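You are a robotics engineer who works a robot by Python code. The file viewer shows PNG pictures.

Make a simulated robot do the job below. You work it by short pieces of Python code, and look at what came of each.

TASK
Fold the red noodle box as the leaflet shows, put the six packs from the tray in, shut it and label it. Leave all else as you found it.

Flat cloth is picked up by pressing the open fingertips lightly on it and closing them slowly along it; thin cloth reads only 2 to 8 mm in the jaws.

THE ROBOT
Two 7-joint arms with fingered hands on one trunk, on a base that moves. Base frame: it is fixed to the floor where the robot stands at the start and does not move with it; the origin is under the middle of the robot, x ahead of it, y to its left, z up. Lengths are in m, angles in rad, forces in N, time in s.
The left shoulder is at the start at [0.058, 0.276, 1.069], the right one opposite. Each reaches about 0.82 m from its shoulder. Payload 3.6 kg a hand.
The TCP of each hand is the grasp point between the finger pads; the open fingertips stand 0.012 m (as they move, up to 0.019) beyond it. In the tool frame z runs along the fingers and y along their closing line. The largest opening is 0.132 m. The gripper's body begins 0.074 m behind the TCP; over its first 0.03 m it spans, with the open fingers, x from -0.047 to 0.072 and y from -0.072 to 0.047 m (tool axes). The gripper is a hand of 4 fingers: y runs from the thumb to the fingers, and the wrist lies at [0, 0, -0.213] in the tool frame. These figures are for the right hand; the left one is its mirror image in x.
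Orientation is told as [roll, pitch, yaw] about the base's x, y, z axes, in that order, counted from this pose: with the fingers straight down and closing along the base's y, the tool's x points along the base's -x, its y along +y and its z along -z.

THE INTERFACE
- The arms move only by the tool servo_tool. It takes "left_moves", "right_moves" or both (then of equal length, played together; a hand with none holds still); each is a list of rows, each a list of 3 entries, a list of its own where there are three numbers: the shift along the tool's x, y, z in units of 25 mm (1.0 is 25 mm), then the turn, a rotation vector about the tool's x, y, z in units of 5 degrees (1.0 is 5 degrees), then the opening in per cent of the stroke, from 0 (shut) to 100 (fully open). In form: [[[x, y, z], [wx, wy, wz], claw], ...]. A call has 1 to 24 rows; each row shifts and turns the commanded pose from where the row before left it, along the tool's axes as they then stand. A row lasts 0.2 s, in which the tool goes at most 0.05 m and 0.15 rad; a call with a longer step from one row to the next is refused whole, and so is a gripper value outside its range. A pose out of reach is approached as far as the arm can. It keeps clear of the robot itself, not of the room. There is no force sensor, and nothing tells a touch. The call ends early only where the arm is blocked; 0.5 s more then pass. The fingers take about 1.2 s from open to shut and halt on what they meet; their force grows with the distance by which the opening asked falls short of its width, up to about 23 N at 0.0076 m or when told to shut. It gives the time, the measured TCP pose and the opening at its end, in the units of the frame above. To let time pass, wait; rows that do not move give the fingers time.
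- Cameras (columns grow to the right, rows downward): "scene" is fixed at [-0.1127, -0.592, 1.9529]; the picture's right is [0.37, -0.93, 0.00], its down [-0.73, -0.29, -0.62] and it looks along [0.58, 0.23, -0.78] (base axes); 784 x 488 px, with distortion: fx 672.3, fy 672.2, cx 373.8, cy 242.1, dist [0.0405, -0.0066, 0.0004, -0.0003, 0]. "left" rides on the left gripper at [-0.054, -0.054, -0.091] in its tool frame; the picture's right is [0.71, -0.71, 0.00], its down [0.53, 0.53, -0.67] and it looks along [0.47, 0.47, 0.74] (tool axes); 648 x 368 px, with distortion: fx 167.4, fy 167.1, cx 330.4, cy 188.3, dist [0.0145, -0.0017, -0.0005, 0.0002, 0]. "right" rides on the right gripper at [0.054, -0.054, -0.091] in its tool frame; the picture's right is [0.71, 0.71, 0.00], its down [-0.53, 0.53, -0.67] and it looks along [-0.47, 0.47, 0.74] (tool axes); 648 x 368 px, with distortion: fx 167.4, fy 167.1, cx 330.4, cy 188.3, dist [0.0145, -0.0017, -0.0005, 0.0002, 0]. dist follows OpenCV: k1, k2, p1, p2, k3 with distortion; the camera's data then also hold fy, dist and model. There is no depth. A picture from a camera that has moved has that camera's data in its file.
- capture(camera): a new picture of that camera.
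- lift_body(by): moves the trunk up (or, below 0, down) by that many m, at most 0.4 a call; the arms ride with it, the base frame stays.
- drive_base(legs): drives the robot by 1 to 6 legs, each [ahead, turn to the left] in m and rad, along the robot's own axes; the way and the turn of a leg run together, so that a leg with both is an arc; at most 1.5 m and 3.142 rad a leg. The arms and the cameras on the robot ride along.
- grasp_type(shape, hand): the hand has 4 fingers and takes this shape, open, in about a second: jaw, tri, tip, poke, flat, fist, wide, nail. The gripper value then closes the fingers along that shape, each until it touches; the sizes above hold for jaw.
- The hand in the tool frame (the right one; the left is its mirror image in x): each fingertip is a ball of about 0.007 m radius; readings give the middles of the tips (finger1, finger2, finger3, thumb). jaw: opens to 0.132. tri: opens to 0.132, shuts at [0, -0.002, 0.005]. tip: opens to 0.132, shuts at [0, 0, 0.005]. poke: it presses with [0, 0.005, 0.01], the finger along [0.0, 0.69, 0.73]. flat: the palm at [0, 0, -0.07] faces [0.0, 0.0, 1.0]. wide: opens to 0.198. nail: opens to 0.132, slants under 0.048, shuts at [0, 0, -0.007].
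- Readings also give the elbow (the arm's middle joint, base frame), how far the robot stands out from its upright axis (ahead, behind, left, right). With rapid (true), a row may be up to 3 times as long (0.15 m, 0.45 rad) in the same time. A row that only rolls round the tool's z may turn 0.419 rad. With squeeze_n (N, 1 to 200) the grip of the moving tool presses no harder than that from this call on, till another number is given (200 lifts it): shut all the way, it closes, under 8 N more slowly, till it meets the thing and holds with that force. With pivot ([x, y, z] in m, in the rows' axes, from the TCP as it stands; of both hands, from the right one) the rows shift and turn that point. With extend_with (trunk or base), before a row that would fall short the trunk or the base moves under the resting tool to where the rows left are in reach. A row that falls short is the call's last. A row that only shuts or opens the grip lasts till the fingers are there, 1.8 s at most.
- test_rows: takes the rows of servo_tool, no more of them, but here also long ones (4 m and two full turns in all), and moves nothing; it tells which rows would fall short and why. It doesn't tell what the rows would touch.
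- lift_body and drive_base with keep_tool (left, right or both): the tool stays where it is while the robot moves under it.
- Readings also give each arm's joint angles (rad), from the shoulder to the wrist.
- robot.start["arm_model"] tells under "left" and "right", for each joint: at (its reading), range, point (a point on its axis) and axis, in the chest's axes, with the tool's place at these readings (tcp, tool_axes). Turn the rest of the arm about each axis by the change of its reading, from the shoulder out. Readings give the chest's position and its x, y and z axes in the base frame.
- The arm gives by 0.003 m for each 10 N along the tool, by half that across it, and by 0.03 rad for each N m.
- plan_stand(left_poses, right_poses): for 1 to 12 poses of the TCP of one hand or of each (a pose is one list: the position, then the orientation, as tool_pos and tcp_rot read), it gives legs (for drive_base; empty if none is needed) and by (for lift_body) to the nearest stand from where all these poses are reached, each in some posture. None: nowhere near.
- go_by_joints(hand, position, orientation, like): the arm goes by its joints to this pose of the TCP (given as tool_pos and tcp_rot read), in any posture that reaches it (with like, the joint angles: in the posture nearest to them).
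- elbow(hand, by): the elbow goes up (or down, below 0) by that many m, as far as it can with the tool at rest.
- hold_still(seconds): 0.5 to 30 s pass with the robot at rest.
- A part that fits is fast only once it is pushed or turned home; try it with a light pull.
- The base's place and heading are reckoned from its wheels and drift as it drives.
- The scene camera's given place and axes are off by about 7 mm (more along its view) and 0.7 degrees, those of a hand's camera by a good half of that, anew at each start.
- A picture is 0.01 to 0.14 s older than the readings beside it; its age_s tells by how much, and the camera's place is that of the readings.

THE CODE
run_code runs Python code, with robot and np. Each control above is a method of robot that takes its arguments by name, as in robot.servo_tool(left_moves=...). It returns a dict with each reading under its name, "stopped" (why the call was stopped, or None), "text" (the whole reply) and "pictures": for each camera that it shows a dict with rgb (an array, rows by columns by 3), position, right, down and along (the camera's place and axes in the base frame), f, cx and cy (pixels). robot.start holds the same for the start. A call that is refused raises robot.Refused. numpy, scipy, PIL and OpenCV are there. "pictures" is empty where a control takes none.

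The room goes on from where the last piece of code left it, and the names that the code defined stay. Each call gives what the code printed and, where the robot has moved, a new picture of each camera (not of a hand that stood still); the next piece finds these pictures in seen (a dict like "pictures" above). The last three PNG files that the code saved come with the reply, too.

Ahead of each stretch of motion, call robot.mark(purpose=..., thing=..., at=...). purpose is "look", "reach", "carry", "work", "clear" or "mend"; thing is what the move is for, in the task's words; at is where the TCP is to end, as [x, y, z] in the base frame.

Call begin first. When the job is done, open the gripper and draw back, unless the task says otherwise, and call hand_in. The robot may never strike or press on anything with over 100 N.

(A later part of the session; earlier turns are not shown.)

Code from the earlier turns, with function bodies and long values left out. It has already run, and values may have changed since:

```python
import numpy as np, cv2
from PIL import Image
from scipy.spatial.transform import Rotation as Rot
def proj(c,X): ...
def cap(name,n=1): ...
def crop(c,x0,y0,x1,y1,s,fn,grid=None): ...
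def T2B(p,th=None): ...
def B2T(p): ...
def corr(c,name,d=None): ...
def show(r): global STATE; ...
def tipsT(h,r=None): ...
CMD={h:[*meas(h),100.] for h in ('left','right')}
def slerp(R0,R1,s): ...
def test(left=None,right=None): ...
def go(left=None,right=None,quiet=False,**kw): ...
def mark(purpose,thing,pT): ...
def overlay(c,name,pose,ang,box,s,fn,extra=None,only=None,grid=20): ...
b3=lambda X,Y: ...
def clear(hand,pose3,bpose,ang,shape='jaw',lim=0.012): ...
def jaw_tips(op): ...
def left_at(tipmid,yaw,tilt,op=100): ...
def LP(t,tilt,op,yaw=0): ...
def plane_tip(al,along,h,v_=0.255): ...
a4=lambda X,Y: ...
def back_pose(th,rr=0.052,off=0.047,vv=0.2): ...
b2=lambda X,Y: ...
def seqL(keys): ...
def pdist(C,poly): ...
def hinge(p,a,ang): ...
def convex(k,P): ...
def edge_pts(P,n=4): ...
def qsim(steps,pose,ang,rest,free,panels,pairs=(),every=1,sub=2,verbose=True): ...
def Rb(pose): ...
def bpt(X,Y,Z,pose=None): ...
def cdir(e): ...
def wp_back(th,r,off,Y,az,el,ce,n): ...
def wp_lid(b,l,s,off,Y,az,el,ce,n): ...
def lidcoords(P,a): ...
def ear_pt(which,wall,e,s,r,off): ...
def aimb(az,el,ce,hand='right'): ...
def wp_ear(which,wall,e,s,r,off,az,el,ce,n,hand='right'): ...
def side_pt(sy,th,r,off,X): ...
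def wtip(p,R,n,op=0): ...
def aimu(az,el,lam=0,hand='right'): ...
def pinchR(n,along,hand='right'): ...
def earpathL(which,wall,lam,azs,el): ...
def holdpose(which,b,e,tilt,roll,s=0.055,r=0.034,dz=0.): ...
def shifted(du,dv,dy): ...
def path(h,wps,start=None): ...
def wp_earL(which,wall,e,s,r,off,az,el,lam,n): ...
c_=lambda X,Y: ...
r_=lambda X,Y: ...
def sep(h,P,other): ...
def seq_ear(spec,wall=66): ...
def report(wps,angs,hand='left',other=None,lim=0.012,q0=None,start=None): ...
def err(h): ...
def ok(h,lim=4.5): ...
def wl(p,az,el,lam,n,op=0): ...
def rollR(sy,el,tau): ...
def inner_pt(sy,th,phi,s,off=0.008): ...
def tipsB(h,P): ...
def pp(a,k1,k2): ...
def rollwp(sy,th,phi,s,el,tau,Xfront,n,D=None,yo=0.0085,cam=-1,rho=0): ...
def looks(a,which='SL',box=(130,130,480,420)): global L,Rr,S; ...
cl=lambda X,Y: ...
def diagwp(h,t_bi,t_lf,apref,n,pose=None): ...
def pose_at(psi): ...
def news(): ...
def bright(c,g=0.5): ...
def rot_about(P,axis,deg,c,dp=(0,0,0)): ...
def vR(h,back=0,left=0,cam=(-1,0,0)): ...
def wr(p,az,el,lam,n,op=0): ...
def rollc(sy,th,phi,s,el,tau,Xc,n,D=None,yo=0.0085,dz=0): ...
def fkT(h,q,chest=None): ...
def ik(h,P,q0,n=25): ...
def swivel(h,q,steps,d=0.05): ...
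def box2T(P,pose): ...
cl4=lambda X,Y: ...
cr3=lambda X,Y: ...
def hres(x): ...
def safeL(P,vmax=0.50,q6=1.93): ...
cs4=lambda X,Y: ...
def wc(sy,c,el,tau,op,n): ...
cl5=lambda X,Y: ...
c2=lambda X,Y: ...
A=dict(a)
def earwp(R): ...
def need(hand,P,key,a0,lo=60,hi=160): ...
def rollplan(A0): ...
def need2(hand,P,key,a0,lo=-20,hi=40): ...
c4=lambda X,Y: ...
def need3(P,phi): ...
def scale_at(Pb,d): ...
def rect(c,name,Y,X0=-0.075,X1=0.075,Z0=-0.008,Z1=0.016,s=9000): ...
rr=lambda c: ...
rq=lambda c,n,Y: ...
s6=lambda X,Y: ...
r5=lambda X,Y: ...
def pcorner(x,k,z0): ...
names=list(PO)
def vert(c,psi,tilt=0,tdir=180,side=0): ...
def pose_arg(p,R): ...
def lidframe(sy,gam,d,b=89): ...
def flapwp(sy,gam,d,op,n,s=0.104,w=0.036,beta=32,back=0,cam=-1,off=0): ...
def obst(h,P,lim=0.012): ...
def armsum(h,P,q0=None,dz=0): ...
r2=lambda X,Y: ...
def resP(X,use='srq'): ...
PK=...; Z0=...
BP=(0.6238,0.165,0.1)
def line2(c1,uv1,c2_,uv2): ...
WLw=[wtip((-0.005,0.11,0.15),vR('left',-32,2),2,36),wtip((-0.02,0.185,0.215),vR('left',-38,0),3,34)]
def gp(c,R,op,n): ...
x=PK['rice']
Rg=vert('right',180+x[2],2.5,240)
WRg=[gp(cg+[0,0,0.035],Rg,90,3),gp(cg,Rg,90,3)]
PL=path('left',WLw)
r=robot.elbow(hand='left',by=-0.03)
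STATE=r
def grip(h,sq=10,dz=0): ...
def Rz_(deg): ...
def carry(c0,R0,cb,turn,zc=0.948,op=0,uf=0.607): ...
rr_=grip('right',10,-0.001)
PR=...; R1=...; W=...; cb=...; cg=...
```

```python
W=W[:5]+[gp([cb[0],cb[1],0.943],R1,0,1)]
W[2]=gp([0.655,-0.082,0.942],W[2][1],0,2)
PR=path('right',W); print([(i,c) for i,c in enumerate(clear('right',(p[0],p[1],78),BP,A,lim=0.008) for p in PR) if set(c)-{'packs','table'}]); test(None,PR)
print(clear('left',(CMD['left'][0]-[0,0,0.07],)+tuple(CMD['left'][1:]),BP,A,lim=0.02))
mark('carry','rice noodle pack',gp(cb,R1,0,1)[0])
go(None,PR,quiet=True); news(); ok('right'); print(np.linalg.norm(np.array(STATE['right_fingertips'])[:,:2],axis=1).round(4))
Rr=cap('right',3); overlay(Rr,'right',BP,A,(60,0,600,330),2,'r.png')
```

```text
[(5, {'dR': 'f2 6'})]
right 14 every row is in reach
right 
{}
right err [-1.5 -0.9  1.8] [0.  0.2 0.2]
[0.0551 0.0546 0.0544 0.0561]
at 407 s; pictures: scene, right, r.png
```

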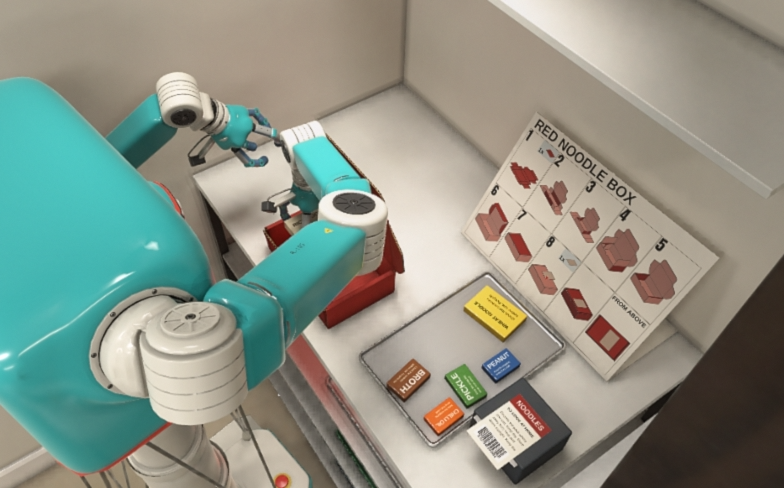

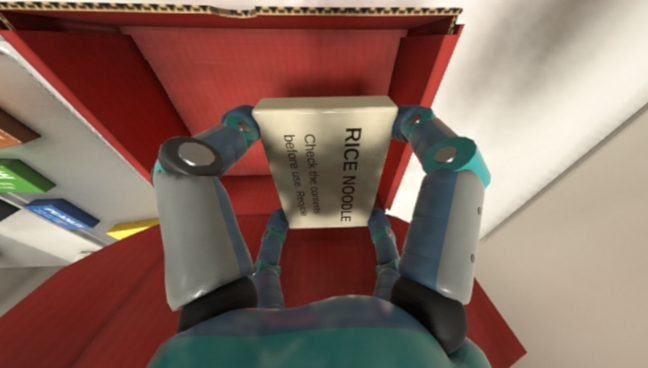

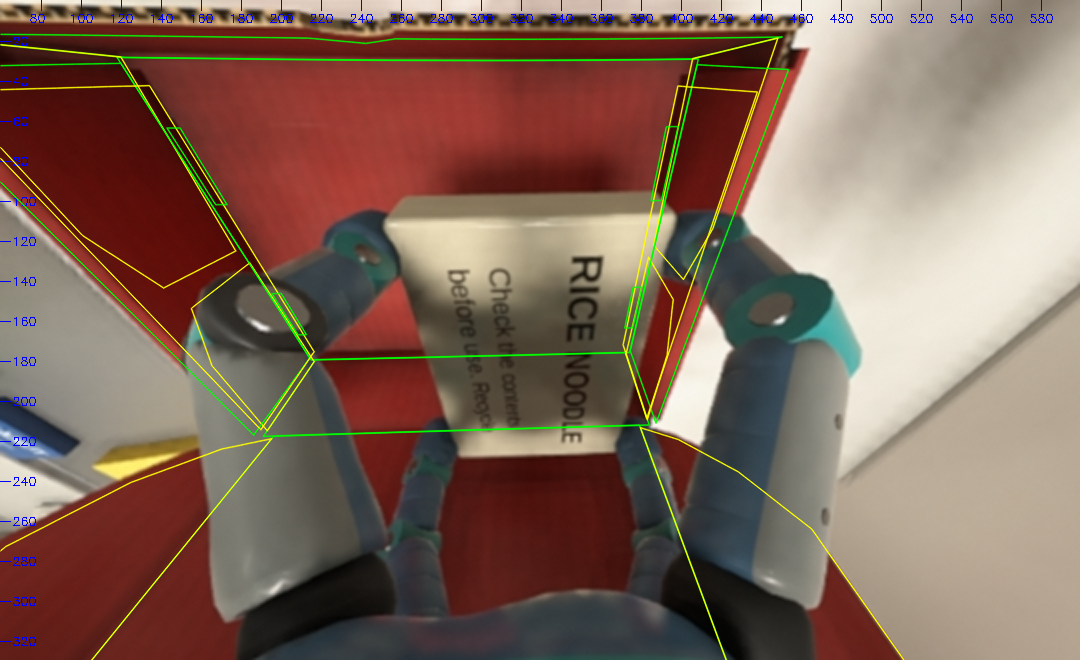

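```python
def lift(by,**kw):
    z0=STATE['chest position'][2]; r=robot.lift_body(by=by,**kw); show(r)
    for h in ('left','right'):
        if kw.get('keep_tool') not in (h,'both'): CMD[h][0]=CMD[h][0]+[0,0,r['chest position'][2]-z0]
        print(h,err(h))
    return r
r=lift(-0.07)
if not r.get('stopped'):
    cb2=cb+[-0.001,0,0]
    PR=path('right',[gp(cb2+[0,0,0.006],R1,0,1),gp(cb2,R1,0,2)]); test(None,PR)
    go(None,PR,quiet=True); ok('right'); print(tipsT('right').round(4))
```

```text
left p [0.5985 0.3506 0.9904] z [ 0.62 -0.   -0.79] y [ 0.56 -0.7   0.44] open 0.0441 elb [0.265 0.496 1.005] q [ 0.28  0.44 -0.42  2.24  0.24 -1.65 -0.23]
right p [0.6215 0.2109 0.8791] z [ 0.03  0.03 -1.  ] y [0.7  0.71 0.04] open 0.0977 elb [ 0.509 -0.062  1.127] q [ 1.06 -0.06 -1.07  0.99  0.88 -1.48  0.5 ]
chest [0.195 0.08  1.277] t 408.4
left (array([-1.88095103,  0.6674056 , -1.94005377]), array([-0.29521418, -0.2456868 , -0.0106019 ]))
right (array([-0.08677757, -1.91895085, -0.49476522]), array([-0.1681779 , -0.04178752,  0.15538907]))
right 3 every row is in reach
right 
right err [-0.4 -0.   1.5] [-0.2 -0.1  0.2]
[[0.5821 0.251  0.8573]
 [0.6589 0.2516 0.8581]
 [0.6583 0.174  0.8569]
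 [0.5809 0.1732 0.8541]]
at 409 s; pictures: scene, right, left
```

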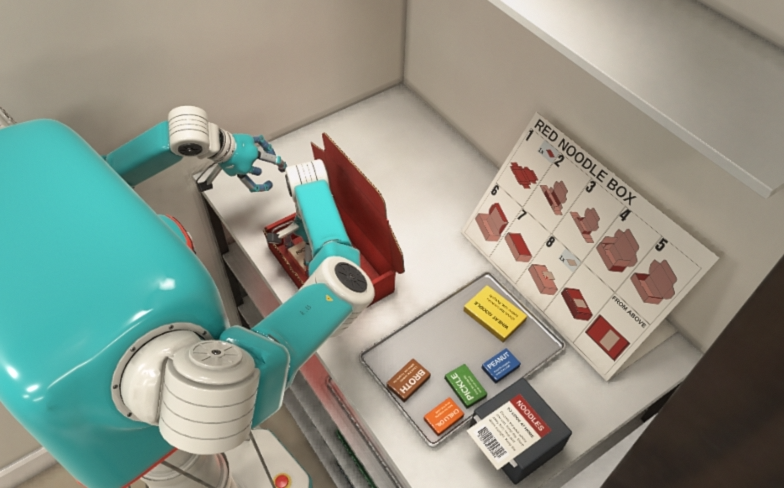

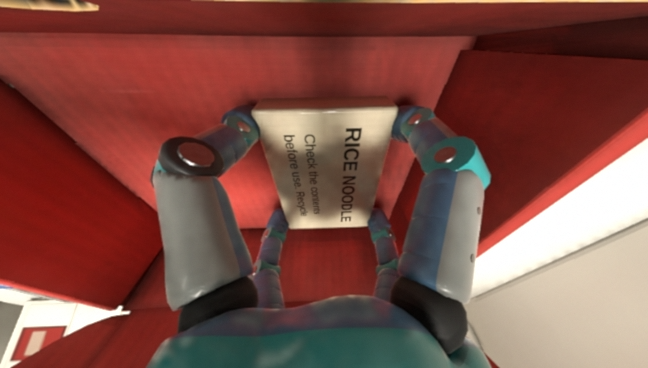

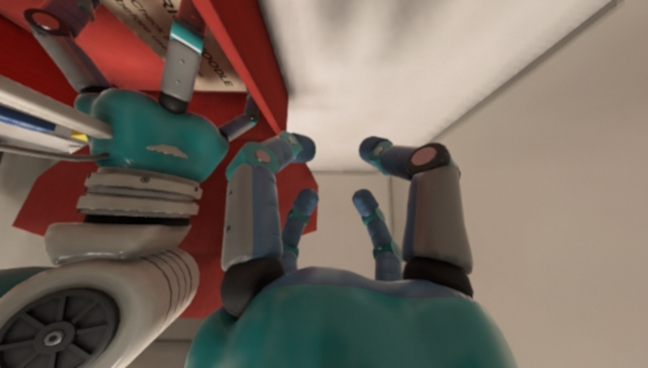

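```python
LEFT=[n for n in names if n!='rice']
def tograsp(c1,R0,op0,cg,Rg,op,zc=0.938,uf=0.607):
    c1=np.array(c1); cg=np.array(cg)
    W=[gp(c1,R0,op0,1),gp(c1+[0,0,0.02],R0,op0,1),gp([c1[0]-0.004,c1[1]-0.008,zc-0.01],R0,op0,2),gp([uf,c1[1]-0.05,zc],R0,op0,1),gp([uf,-0.01,zc],slerp(R0,Rg,0.35),(op0+op)/2,1)]
    if cg[0]>0.66: W.append(gp([0.645,-0.085,zc-0.004],slerp(R0,Rg,0.7),op,2))
    W+=[gp(cg+[-0.006,0.006,0.048],Rg,op,2),gp(cg+[0,0,0.016],Rg,op,1),gp(cg,Rg,op,2)]
    return W
x=PK['wheat']; Rg=vert('right',180+x[2],3,175); cg=np.array([x[0],x[1]+0.001,0.858])
W=tograsp(cb2,R1,86,cg,Rg,94); PR=path('right',W)
print([(i,c) for i,c in enumerate(clear('right',p,BP,A,lim=0.008) for p in PR) if set(c)-{'packs','table'}],[(i,c) for i,c in enumerate(obst('right',p,0.008) for p in PR) if c],min(sep('right',p,CMD['left']) for p in PR)); armsum('right',PR); test(None,PR)
```

```text
[(0, {'base': 'f4 2', 'iL': 'f1 7', 'table': 'f4 5'}), (1, {'iL': 'f1 7'})] [(15, {'wheat': 'f1 8'}), (16, {'wheat': 'f1 6'}), (17, {'wheat': 'f2 6'})] 0.05
right 18 q min [ 0.76 -0.09 -1.08  0.69  0.86 -1.75 -0.47] max [ 1.09  0.81 -0.88  1.91  1.1  -1.3   0.63] elbow v -0.344 -0.056 cab 0.161 end [ 1.02  0.46 -0.93  0.69  1.08 -1.3  -0.47] [ 0.56 -0.22  1.15]
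right 18 every row is in reach
right
at 409 s; pictures: scene
```

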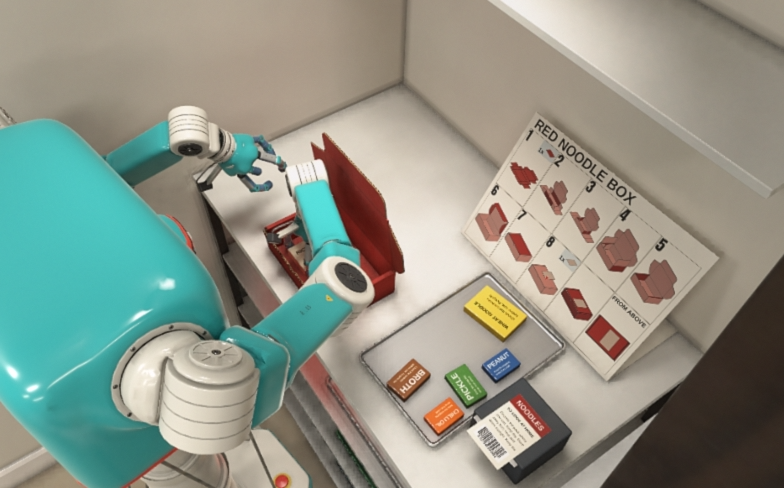

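```python
def release_go(PR,thing,nxt,at):
    mark('clear',thing,PR[3][0]); go(None,PR[:1],quiet=True)
    mark('reach',nxt,at); r=go(None,PR[1:],quiet=True); news(); ok('right'); print(tipsT('right').round(4),'left elbow',B2T(STATE['left_elbow']).round(3),'right',B2T(STATE['right_elbow']).round(3))
release_go(PR,'rice noodle pack','wheat noodle pack',PR[-1][0])
Rr=cap('right',3); crop(Rr,130,0,530,300,3,'r.png',20)
```

```text
right err [-0.7 -2.6  0.2] [-0.2  0.  -0.2]
[[ 0.7663 -0.0733  0.855 ]
 [ 0.8614 -0.0558  0.8601]
 [ 0.8804 -0.1512  0.8629]
 [ 0.7841 -0.1691  0.8576]] left elbow [0.265 0.496 1.005] right [ 0.555 -0.224  1.151]
at 415 s; pictures: scene, right, r.png
```

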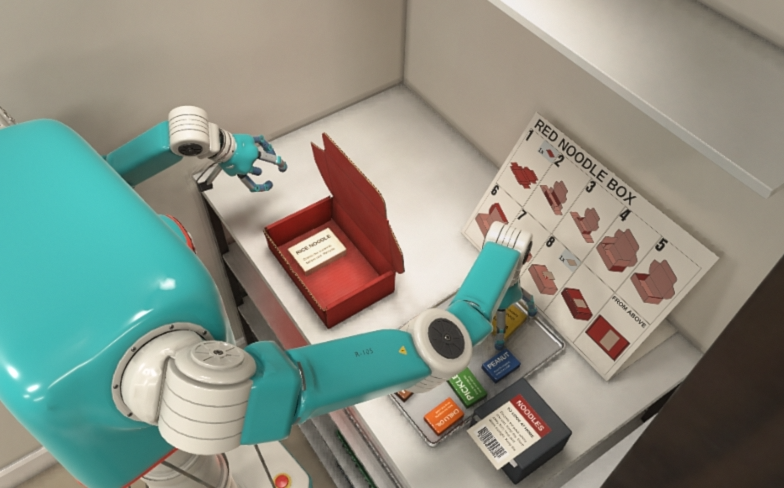

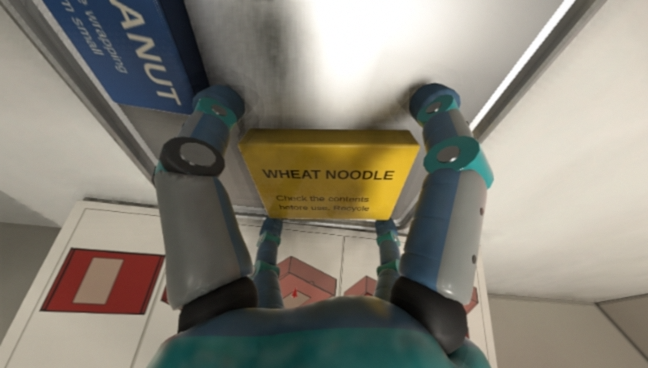

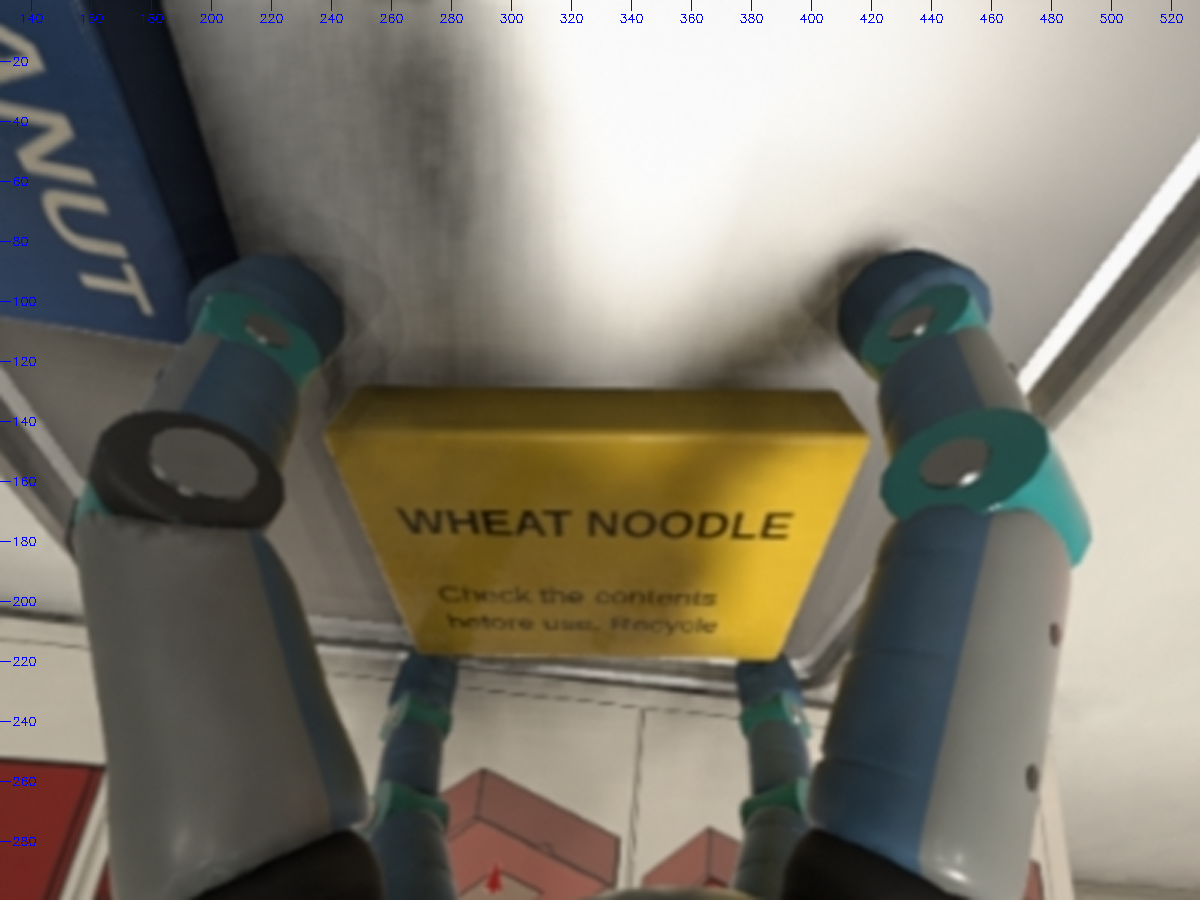

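```python
S=cap('scene',4); overlay(S,'scene',BP,A,(250,180,410,340),6,'s.png',extra=box2T([(-0.002+a*0.0493,0.048+b*0.0335,0.019) for a in (-1,1) for b in (-1,1)],BP))
mark('carry','wheat noodle pack',bpt(0.0,-0.043,0.018))
rr_=grip('right',10,-0.001); cg=cg+[0,0,-0.001]
cb=bpt(0.0,-0.042,0); cb[2]=cg[2]-0.002
W,R1=carry(cg,Rg,cb,BP[2]-x[2],zc=0.942); W[2]=gp([0.74,-0.10,0.925],W[2][1],0,2); W.insert(3,gp([0.645,-0.085,0.94],slerp(Rg,R1,0.6),0,2)); PR=path('right',W)
LEFT=[n for n in LEFT if n!='wheat']
print([(i,c) for i,c in enumerate(clear('right',(p[0],p[1],78),BP,A,lim=0.008) for p in PR) if set(c)-{'packs','table'}]); armsum('right',PR); test(None,PR)
```

```text
opening 0.0989 r [0.0551 0.0561 0.0558 0.0562] tips z [0.8539 0.8597 0.8598 0.8551] err [-0.7 -1.6  0.5]
[(17, {'base': 'f1 2', 'table': 'f1 5'})]
right 18 q min [ 0.74  0.18 -1.08  0.74  0.81 -1.8  -0.46] max [ 1.02  0.79 -0.84  1.91  1.06 -1.34  0.62] elbow v -0.339 -0.146 cab 0.166 end [ 0.9   0.18 -1.08  1.31  0.81 -1.56  0.52] [ 0.52 -0.15  1.09]
right 18 every row is in reach
right
at 417 s; pictures: scene, right, s.png
```

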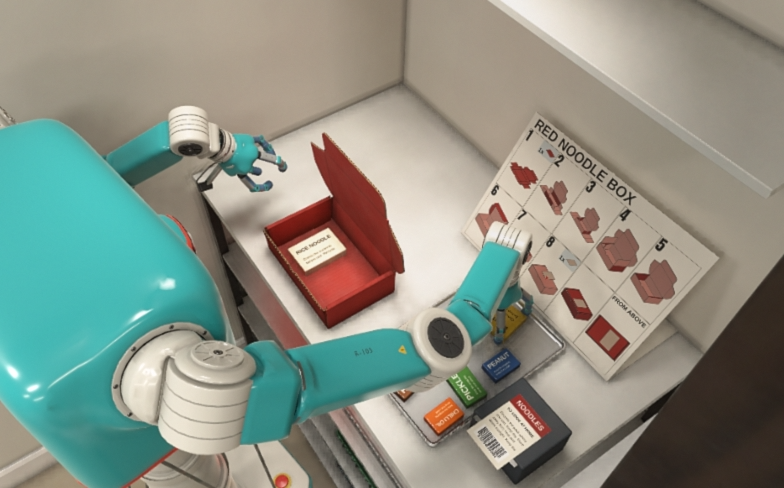

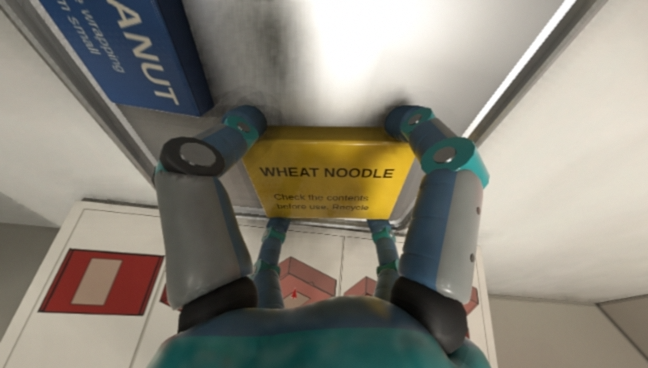

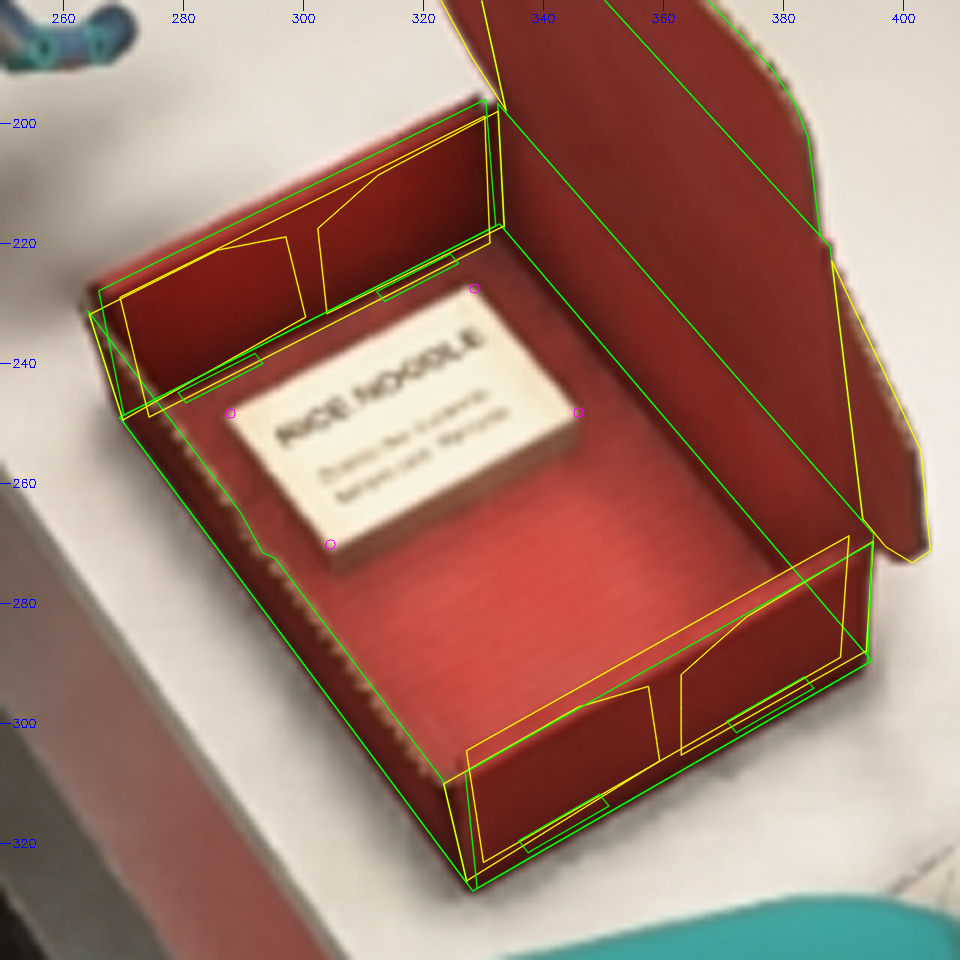

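```python
def rads(h='right'): return np.linalg.norm(np.array(STATE[h+'_fingertips'])[:,:2],axis=1)
go(None,PR,quiet=True); news(); good=ok('right',5); print(tipsT('right').round(4),rads().round(4))
if good and np.all(rads()>0.05):
    x=PK['broth']; Rg=vert('right',180+x[2],2,10); cg=np.array([x[0]+0.003,x[1]+0.001,0.856])
    W=tograsp(cb,R1,86,cg,Rg,59); W[3]=gp([0.609,0.085,0.938],R1,80,1); PR=path('right',W)
    print([(i,c) for i,c in enumerate(clear('right',p,BP,A,lim=0.008) for p in PR) if set(c)-{'packs','table'}],[(i,c) for i,c in enumerate(obst('right',p,0.008) for p in PR) if c]); armsum('right',PR); test(None,PR)
```

```text
right err [-1.7 -1.9  1.4] [-0.1 -0.2  0. ]
[[0.5845 0.1588 0.8534]
 [0.6616 0.1607 0.8575]
 [0.6618 0.0819 0.8587]
 [0.5827 0.0811 0.8537]] [0.0534 0.0559 0.0558 0.0562]
[(0, {'base': 'f1 2', 'table': 'f1 5'})] [(11, {'broth': 'f3 7'}), (12, {'broth': 'f3 4'}), (13, {'broth': 'f4 3'})]
right 14 q min [ 0.61  0.19 -1.11  1.3   0.85 -1.76  0.14] max [ 0.99  0.92 -0.91  1.96  1.09 -1.49  0.65] elbow v -0.379 -0.147 cab 0.127 end [ 0.61  0.88 -0.96  1.84  1.02 -1.49  0.14] [ 0.47 -0.37  1.12]
right 14 every row is in reach
right
at 421 s; pictures: scene, right
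```

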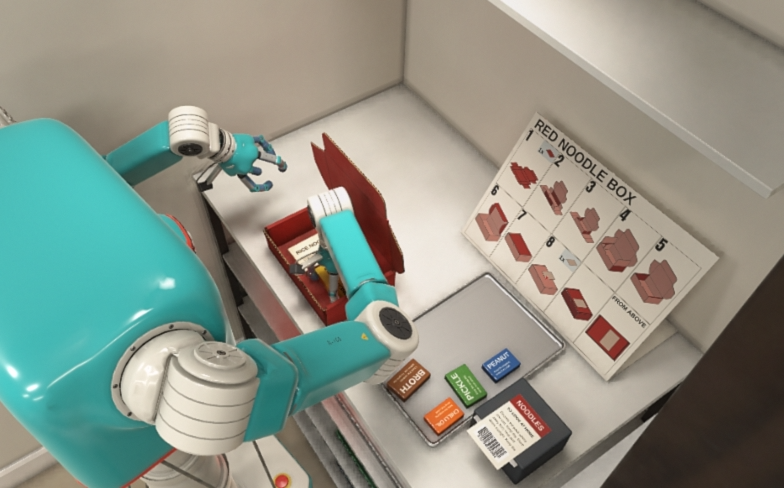

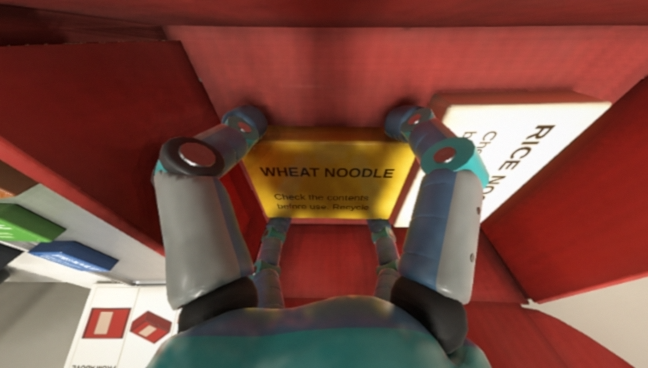

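```python
release_go(PR,'wheat noodle pack','broth pack',PR[-1][0])
Rr=cap('right',3); R51=Rr; crop(Rr,0,0,530,300,2,'r.png',20)
```

```text
right err [-0.4 -0.8  0.3] [-0.1 -0.1 -0.2]
[[ 0.5708 -0.1055  0.8576]
 [ 0.6321 -0.094   0.8557]
 [ 0.6434 -0.1554  0.8556]
 [ 0.5822 -0.1677  0.8577]] left elbow [0.267 0.497 1.009] right [ 0.469 -0.374  1.122]
at 425 s; pictures: scene, right, r.png
```

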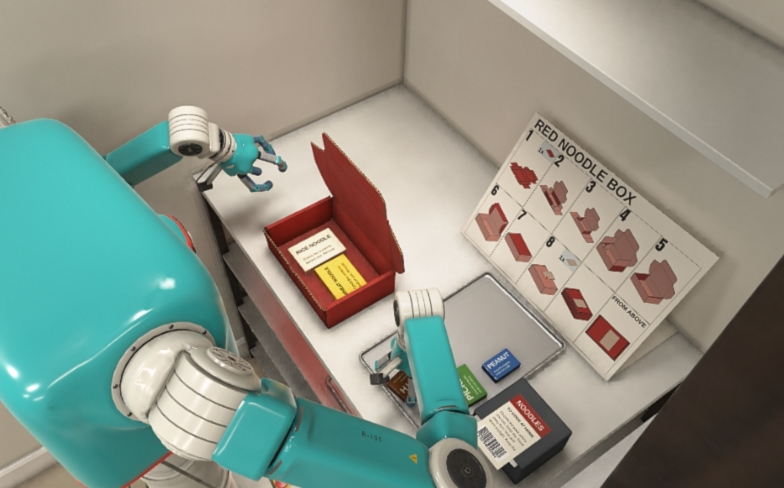

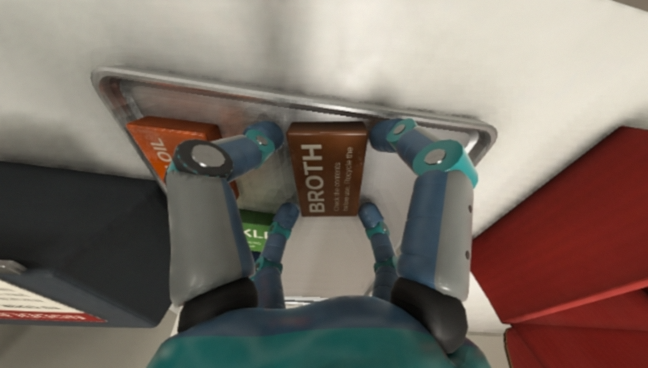

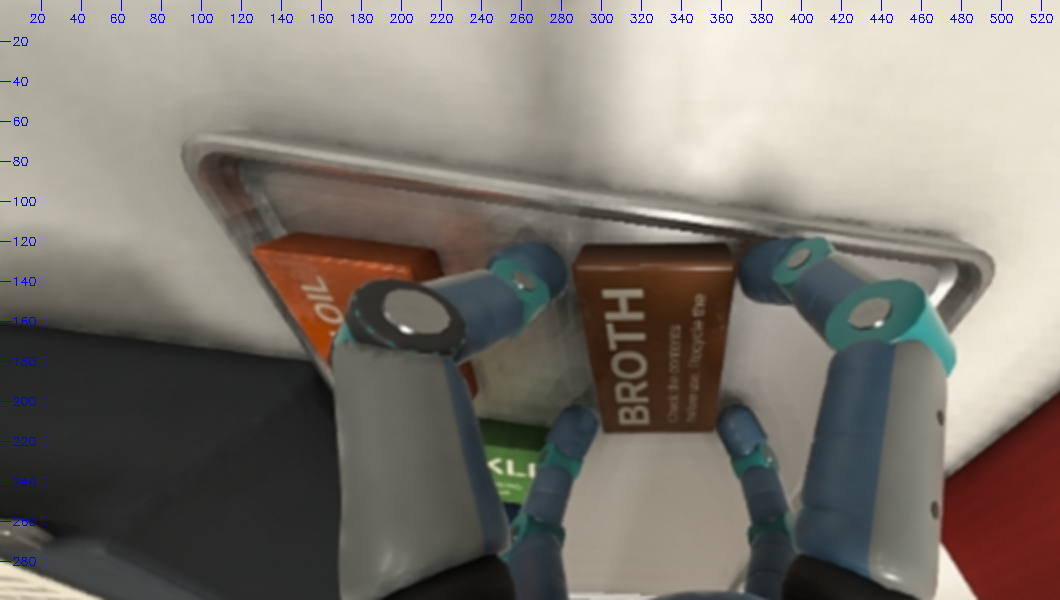

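```python
mark('carry','broth pack',bpt(-0.002,0.044,0.034))
rr_=grip('right',8,-0.0005); cg=cg+[0,0,-0.0005]; LEFT.remove('broth')
if np.all(rr_>0.034):
    cb=bpt(0.0,0.045,0); cb[2]=cg[2]-0.0022+0.0174
    W,R1=carry(cg,Rg,cb,BP[2]-x[2],zc=0.938); W[2]=gp([0.606,-0.085,0.928],W[2][1],0,1); PR=path('right',W)
    bad=[(i,c) for i,c in enumerate(clear('right',(p[0],p[1],50),BP,A,lim=0.006) for p in PR) if set(c)-{'packs','table'}]; print(bad); armsum('right',PR); test(None,PR)
    if not bad:
        go(None,PR,quiet=True); news(); ok('right',5); print(tipsT('right').round(4),rads().round(4))
```

```text
opening 0.0624 r [0.0376 0.0387 0.0381 0.0377] tips z [0.8576 0.8563 0.8569 0.8587] err [-0.8 -1.1  1. ]
[(12, {'t': 'wrist -0'}), (13, {'t': 'wrist -5'}), (14, {'t': 'wrist -5'}), (15, {'t': 'wrist -4'}), (16, {'t': 'wrist -4'})]
right 17 q min [ 0.62 -0.09 -1.08  0.83  0.97 -1.74  0.15] max [ 1.14  0.93 -0.91  1.95  1.12 -1.47  0.59] elbow v -0.379 -0.047 cab 0.126 end [ 1.11 -0.09 -1.08  0.83  0.97 -1.47  0.42] [ 0.51 -0.05  1.14]
right 17 every row is in reach
right
at 426 s; pictures: scene, right
```

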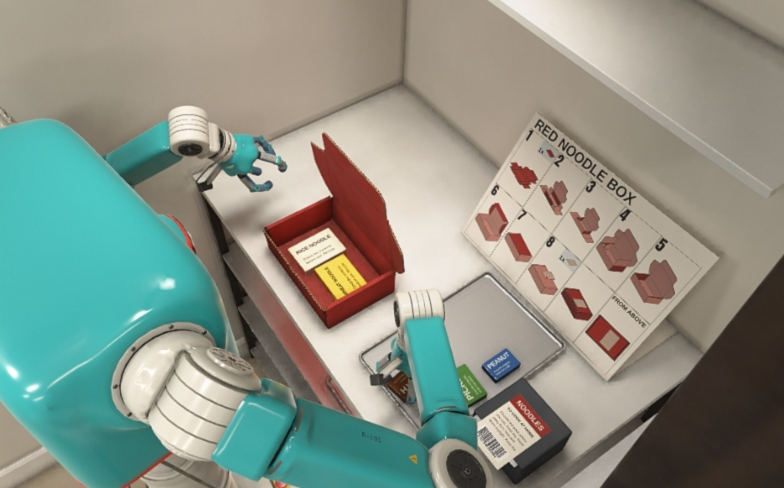

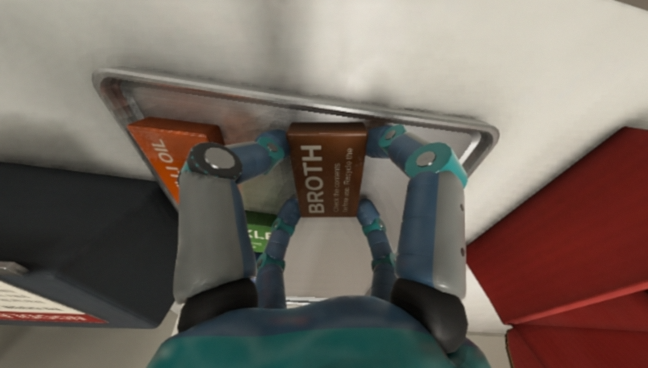

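```python
cb=bpt(-0.005,0.045,0); cb[2]=cg[2]-0.0020+0.0174
W,R1=carry(cg,Rg,cb,BP[2]-x[2],zc=0.938); W[2]=gp([0.606,-0.085,0.928],W[2][1],0,1); PR=path('right',W)
go(None,PR,quiet=True); news(); ok('right',5); print(tipsT('right').round(4),rads().round(4))
Rr=cap('right',2); crop(Rr,130,0,530,300,2,'r.png',20)
# plan: pickle next
x=PK['pickle']; Rg2=vert('right',180+x[2],1.0,100); cg2=np.array([x[0]-0.0005,x[1]+0.003,0.8555])
W=tograsp(cb,R1,60,cg2,Rg2,56); W=W[:-2]+[gp(cg2+[0,0,0.018],Rg2,56,2)]; PR=path('right',W)
print([(i,c) for i,c in enumerate(clear('right',p,BP,A,lim=0.006) for p in PR) if set(c)-{'packs','table'}],obst('right',gp(cg2,Rg2,56,1),0.015)); armsum('right',PR+path('right',[gp(cg2,Rg2,56,1)],PR[-1])); test(None,PR)
```

```text
right err [-1.3 -0.3  1.9] [-0.2 -0.   0.1]
[[0.5906 0.2359 0.8739]
 [0.645  0.2368 0.8725]
 [0.6433 0.1833 0.8729]
 [0.5912 0.1826 0.8751]] [0.0376 0.0387 0.0369 0.0377]
[(0, {'t': 'wrist 1'}), (1, {'t': 'wrist -1'}), (2, {'t': 'wrist 2'})] {'pickle': 'f3 1', 'chilli': 'f4 -3', 'peanut': 'f3 13'}
right 17 q min [ 0.63 -0.1  -1.08  0.85  0.96 -1.75  0.11] max [ 1.13  0.97 -0.83  1.85  1.12 -1.42  0.63] elbow v -0.39 -0.05 cab 0.116 end [ 0.63  0.91 -0.87  1.59  1.06 -1.42  0.11] [ 0.47 -0.38  1.13]
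right 16 every row is in reach
right
at 430 s; pictures: scene, right, r.png
```

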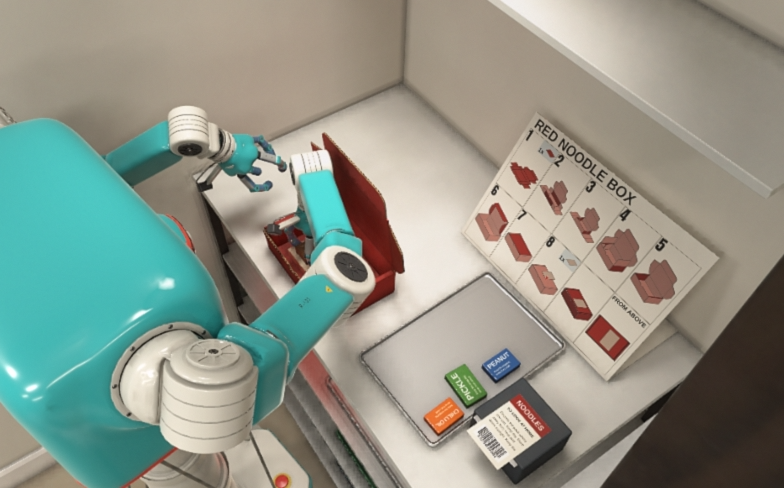

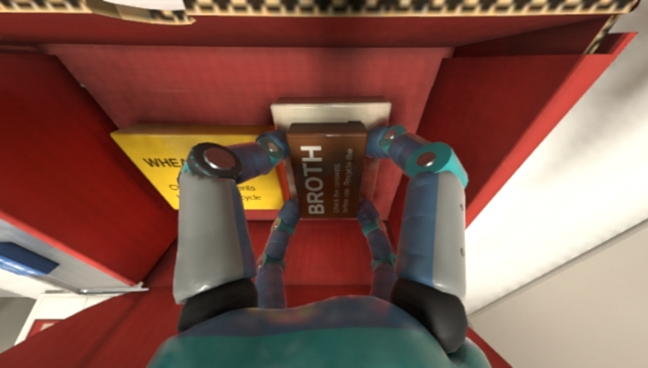

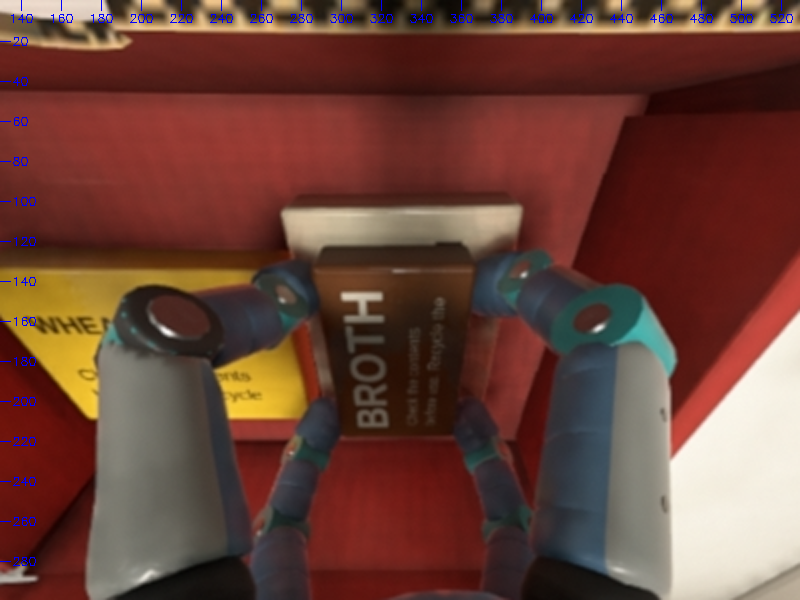

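```python
cg2=np.array([x[0]+0.0012,x[1]+0.004,0.8555])
W=tograsp(cb,R1,60,cg2,Rg2,56); W=W[:-2]+[gp(cg2+[0,0,0.016],Rg2,56,2)]; PR=path('right',W)
release_go(PR,'broth pack','pickle pack',gp(cg2,Rg2,0,1)[0])
Rr=cap('right',6); R52=Rr
def packs_over(c,name,box,s,fn,extra=None):
    cc=corr(c,name); x0,y0,x1,y1=box; o=crop(c,x0,y0,x1,y1,s,fn,10)
    for n in LEFT:
        for ks in ('ABCD','abcd'):
            uv=(proj(cc,T2B(np.array([pcorner(PK[n],k,Z0) for k in ks])))-[x0,y0]+0.5)*s
            cv2.polylines(o,[np.round(uv*8).astype(np.int32)],True,(0,255,255) if ks[0]=='A' else (255,0,255),1,cv2.LINE_AA,3)
    if extra is not None:
        for uv in (proj(cc,T2B(extra))-[x0,y0]+0.5)*s: cv2.circle(o,tuple(np.round(uv).astype(int)),5,(255,255,0),1)
    Image.fromarray(o).save(fn)
tt=tipsT('right'); packs_over(Rr,'right',(170,30,430,260),5,'r.png',np.vstack([tt,tt-[0,0,0.0115]]))
```

```text
right err [-1.3 -2.  -2.7] [ 0.1 -0.1  0.2]
[[ 0.6531 -0.1607  0.8684]
 [ 0.7146 -0.1654  0.869 ]
 [ 0.7121 -0.2271  0.8704]
 [ 0.6492 -0.2231  0.8705]] left elbow [0.268 0.496 1.01 ] right [ 0.473 -0.385  1.143]
at 435 s; pictures: scene, right, r.png
```

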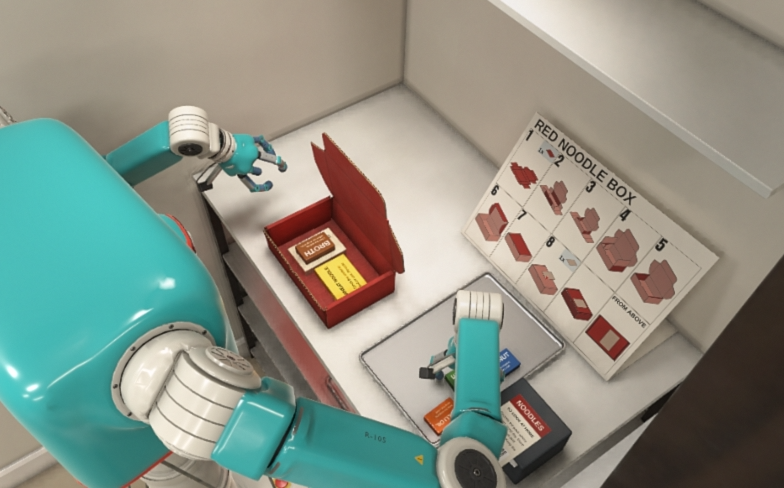

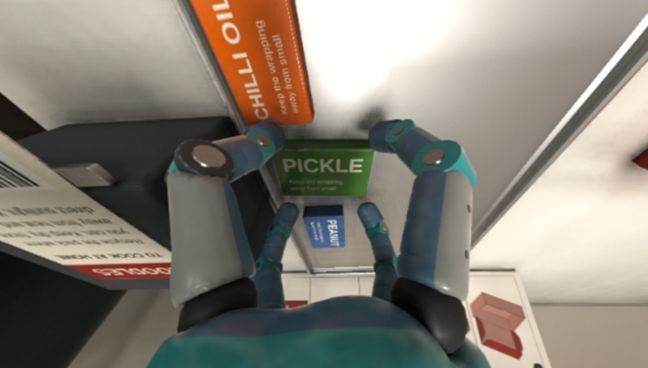

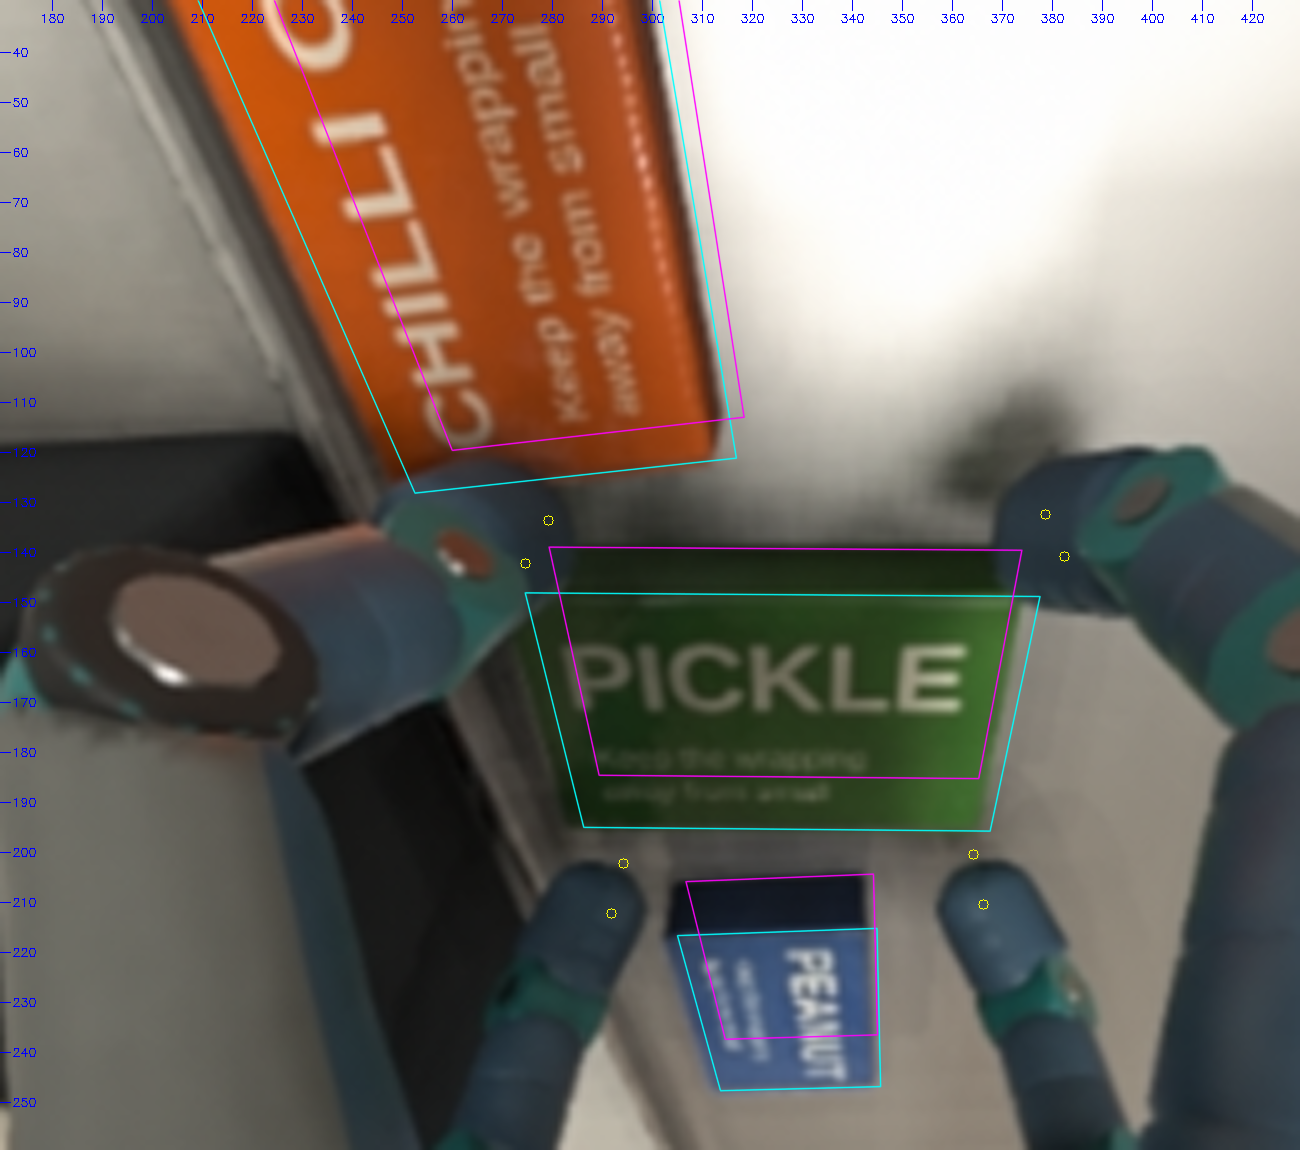

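```python
cg=cg2+[0.0016,0.0,0.0]; Rg=Rg2
PR=path('right',[gp(cg+[0,0,0.0145],Rg,56,1),gp(cg,Rg,56,4)])
go(None,PR,quiet=True); news(); good=ok('right',3.5); print(tipsT('right').round(4),rads().round(4))
if good and tipsT('right')[:,2].max()<0.8592:
    mark('carry','pickle pack',bpt(0.0,-0.042,0.034))
    rr_=grip('right',8)
Rr=cap('right',3); packs_over(Rr,'right',(170,30,430,260),4,'r.png')
```

```text
right err [-0.3 -0.9 -0.4] [ 0.1 -0.1  0.2]
[[ 0.6556 -0.1596  0.8547]
 [ 0.7172 -0.1643  0.8553]
 [ 0.7147 -0.226   0.8567]
 [ 0.6517 -0.222   0.8568]] [0.0442 0.0433 0.0447 0.0439]
opening 0.0632 r [0.0376 0.0379 0.0388 0.0379] tips z [0.8555 0.8551 0.8563 0.8561] err [-0.3 -1.  -0.2]
at 437 s; pictures: scene, right, r.png
```

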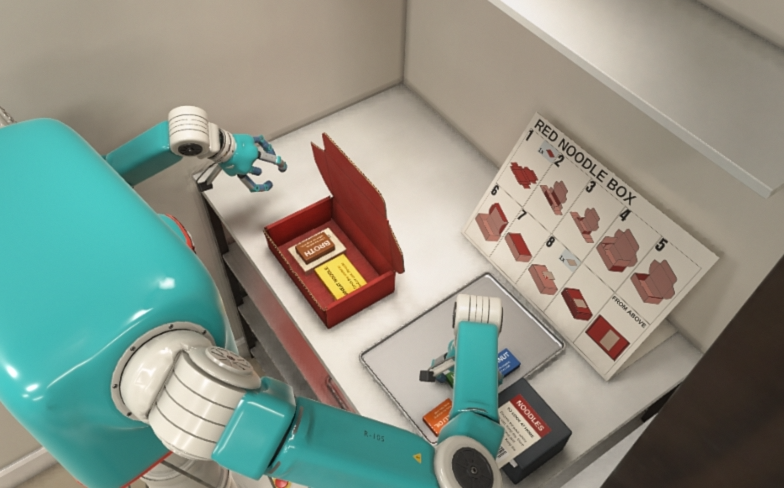

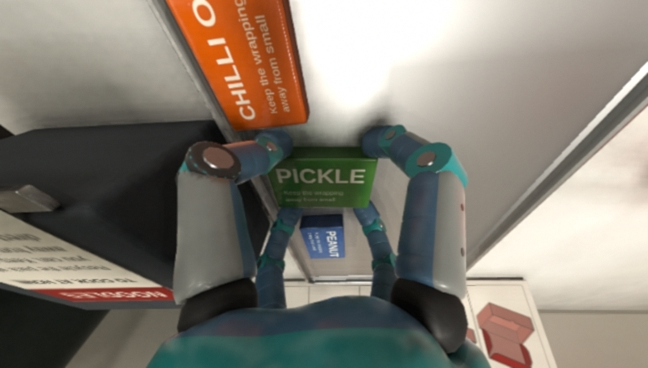

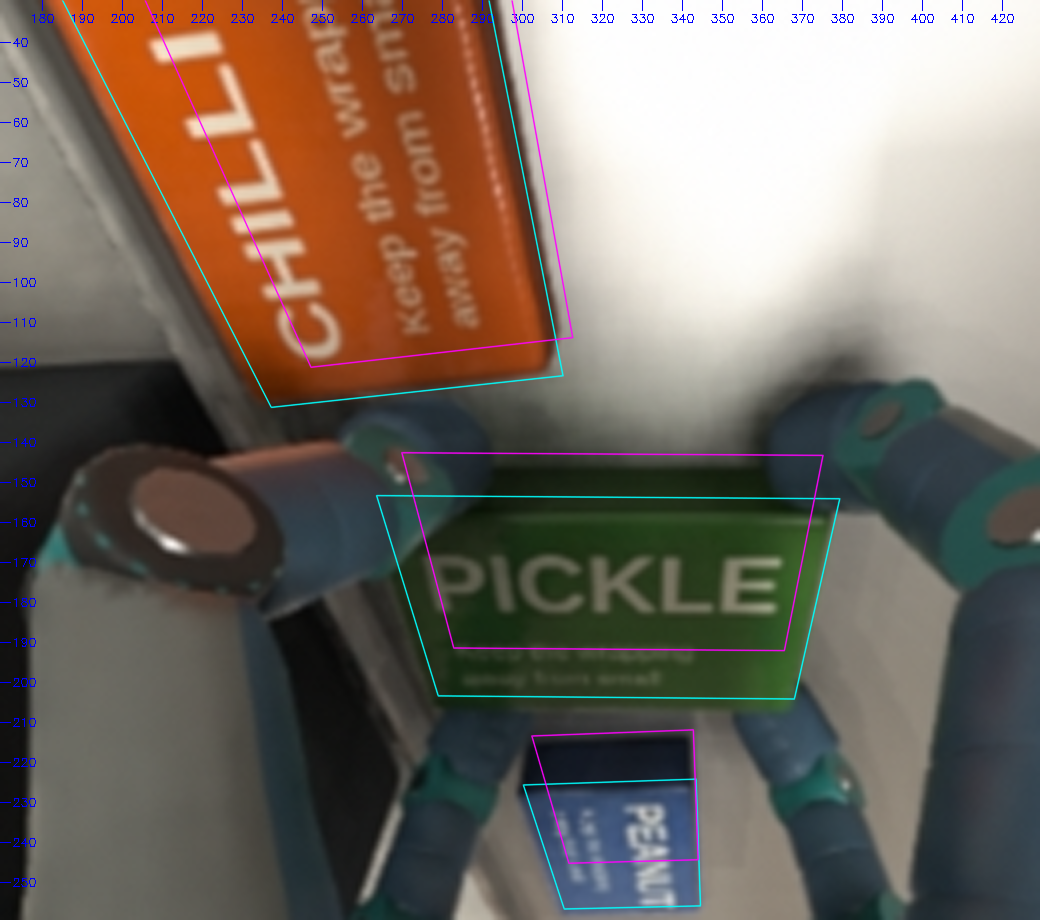

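```python
LEFT.remove('pickle')
cb=bpt(-0.001,-0.039,0); cb[2]=cg[2]-0.0020+0.0172
W,R1=carry(cg,Rg,cb,BP[2]-x[2],zc=0.936); W[1]=gp(cg+[-0.004,0.014,0.045],Rg,0,1); W[2]=gp([0.635,-0.10,0.928],W[2][1],0,2); PR=path('right',W)
bad=[(i,c) for i,c in enumerate(clear('right',(p[0],p[1],50),BP,A,lim=0.002) for p in PR) if set(c)-{'packs','table'}]; print(bad,[(i,c) for i,c in enumerate(obst('right',(p[0],p[1],50),0.008) for p in PR) if c]); armsum('right',PR)
go(None,PR,quiet=True); news(); ok('right',5); print(tipsT('right').round(4),rads().round(4))
x=PK['peanut']; Rg2=vert('right',180+x[2],1.0,100); cg2=np.array([x[0],x[1]+0.001,0.8558])
W=tograsp(cb,R1,60,cg2,Rg2,55); W[3]=gp([0.609,0.09,0.935],R1,58,1); PR=path('right',W)
print([(i,c) for i,c in enumerate(clear('right',p,BP,A,lim=0.006) for p in PR) if set(c)-{'packs','table'}],[(i,c) for i,c in enumerate(obst('right',p,0.012) for p in PR) if c]); armsum('right',PR); test(None,PR)
```

```text
[] [(0, {'chilli': 'f4 6'})]
right 16 q min [ 0.65  0.19 -1.1   1.29  0.92 -1.75  0.12] max [ 1.    0.95 -0.86  1.89  1.12 -1.43  0.63] elbow v -0.383 -0.143 cab 0.123 end [ 0.96  0.19 -1.1   1.29  0.92 -1.57  0.53] [ 0.53 -0.14  1.11]
right err [-2.3 -1.5  2.2] [ 0.3 -0.2  0. ]
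[[0.5952 0.1498 0.8731]
 [0.6461 0.1497 0.8738]
 [0.6477 0.0979 0.8741]
 [0.5945 0.0979 0.8733]] [0.0358 0.0358 0.038  0.0373]
[(0, {'t': 'wrist 6'}), (1, {'t': 'wrist 4'})] [(14, {'disp': 'f4 10', 'peanut': 'f4 9'}), (15, {'disp': 'f4 10', 'peanut': 'f4 4'}), (16, {'disp': 'f4 10', 'peanut': 'f3 3'})]
right 17 q min [ 0.77  0.18 -1.09  1.17  0.91 -1.76 -0.19] max [ 1.    0.86 -0.85  1.87  1.15 -1.39  0.63] elbow v -0.352 -0.143 cab 0.153 end [ 0.79  0.78 -0.88  1.17  1.11 -1.39 -0.19] [ 0.51 -0.33  1.14]
right 17 every row is in reach
right
at 441 s; pictures: scene, right
```

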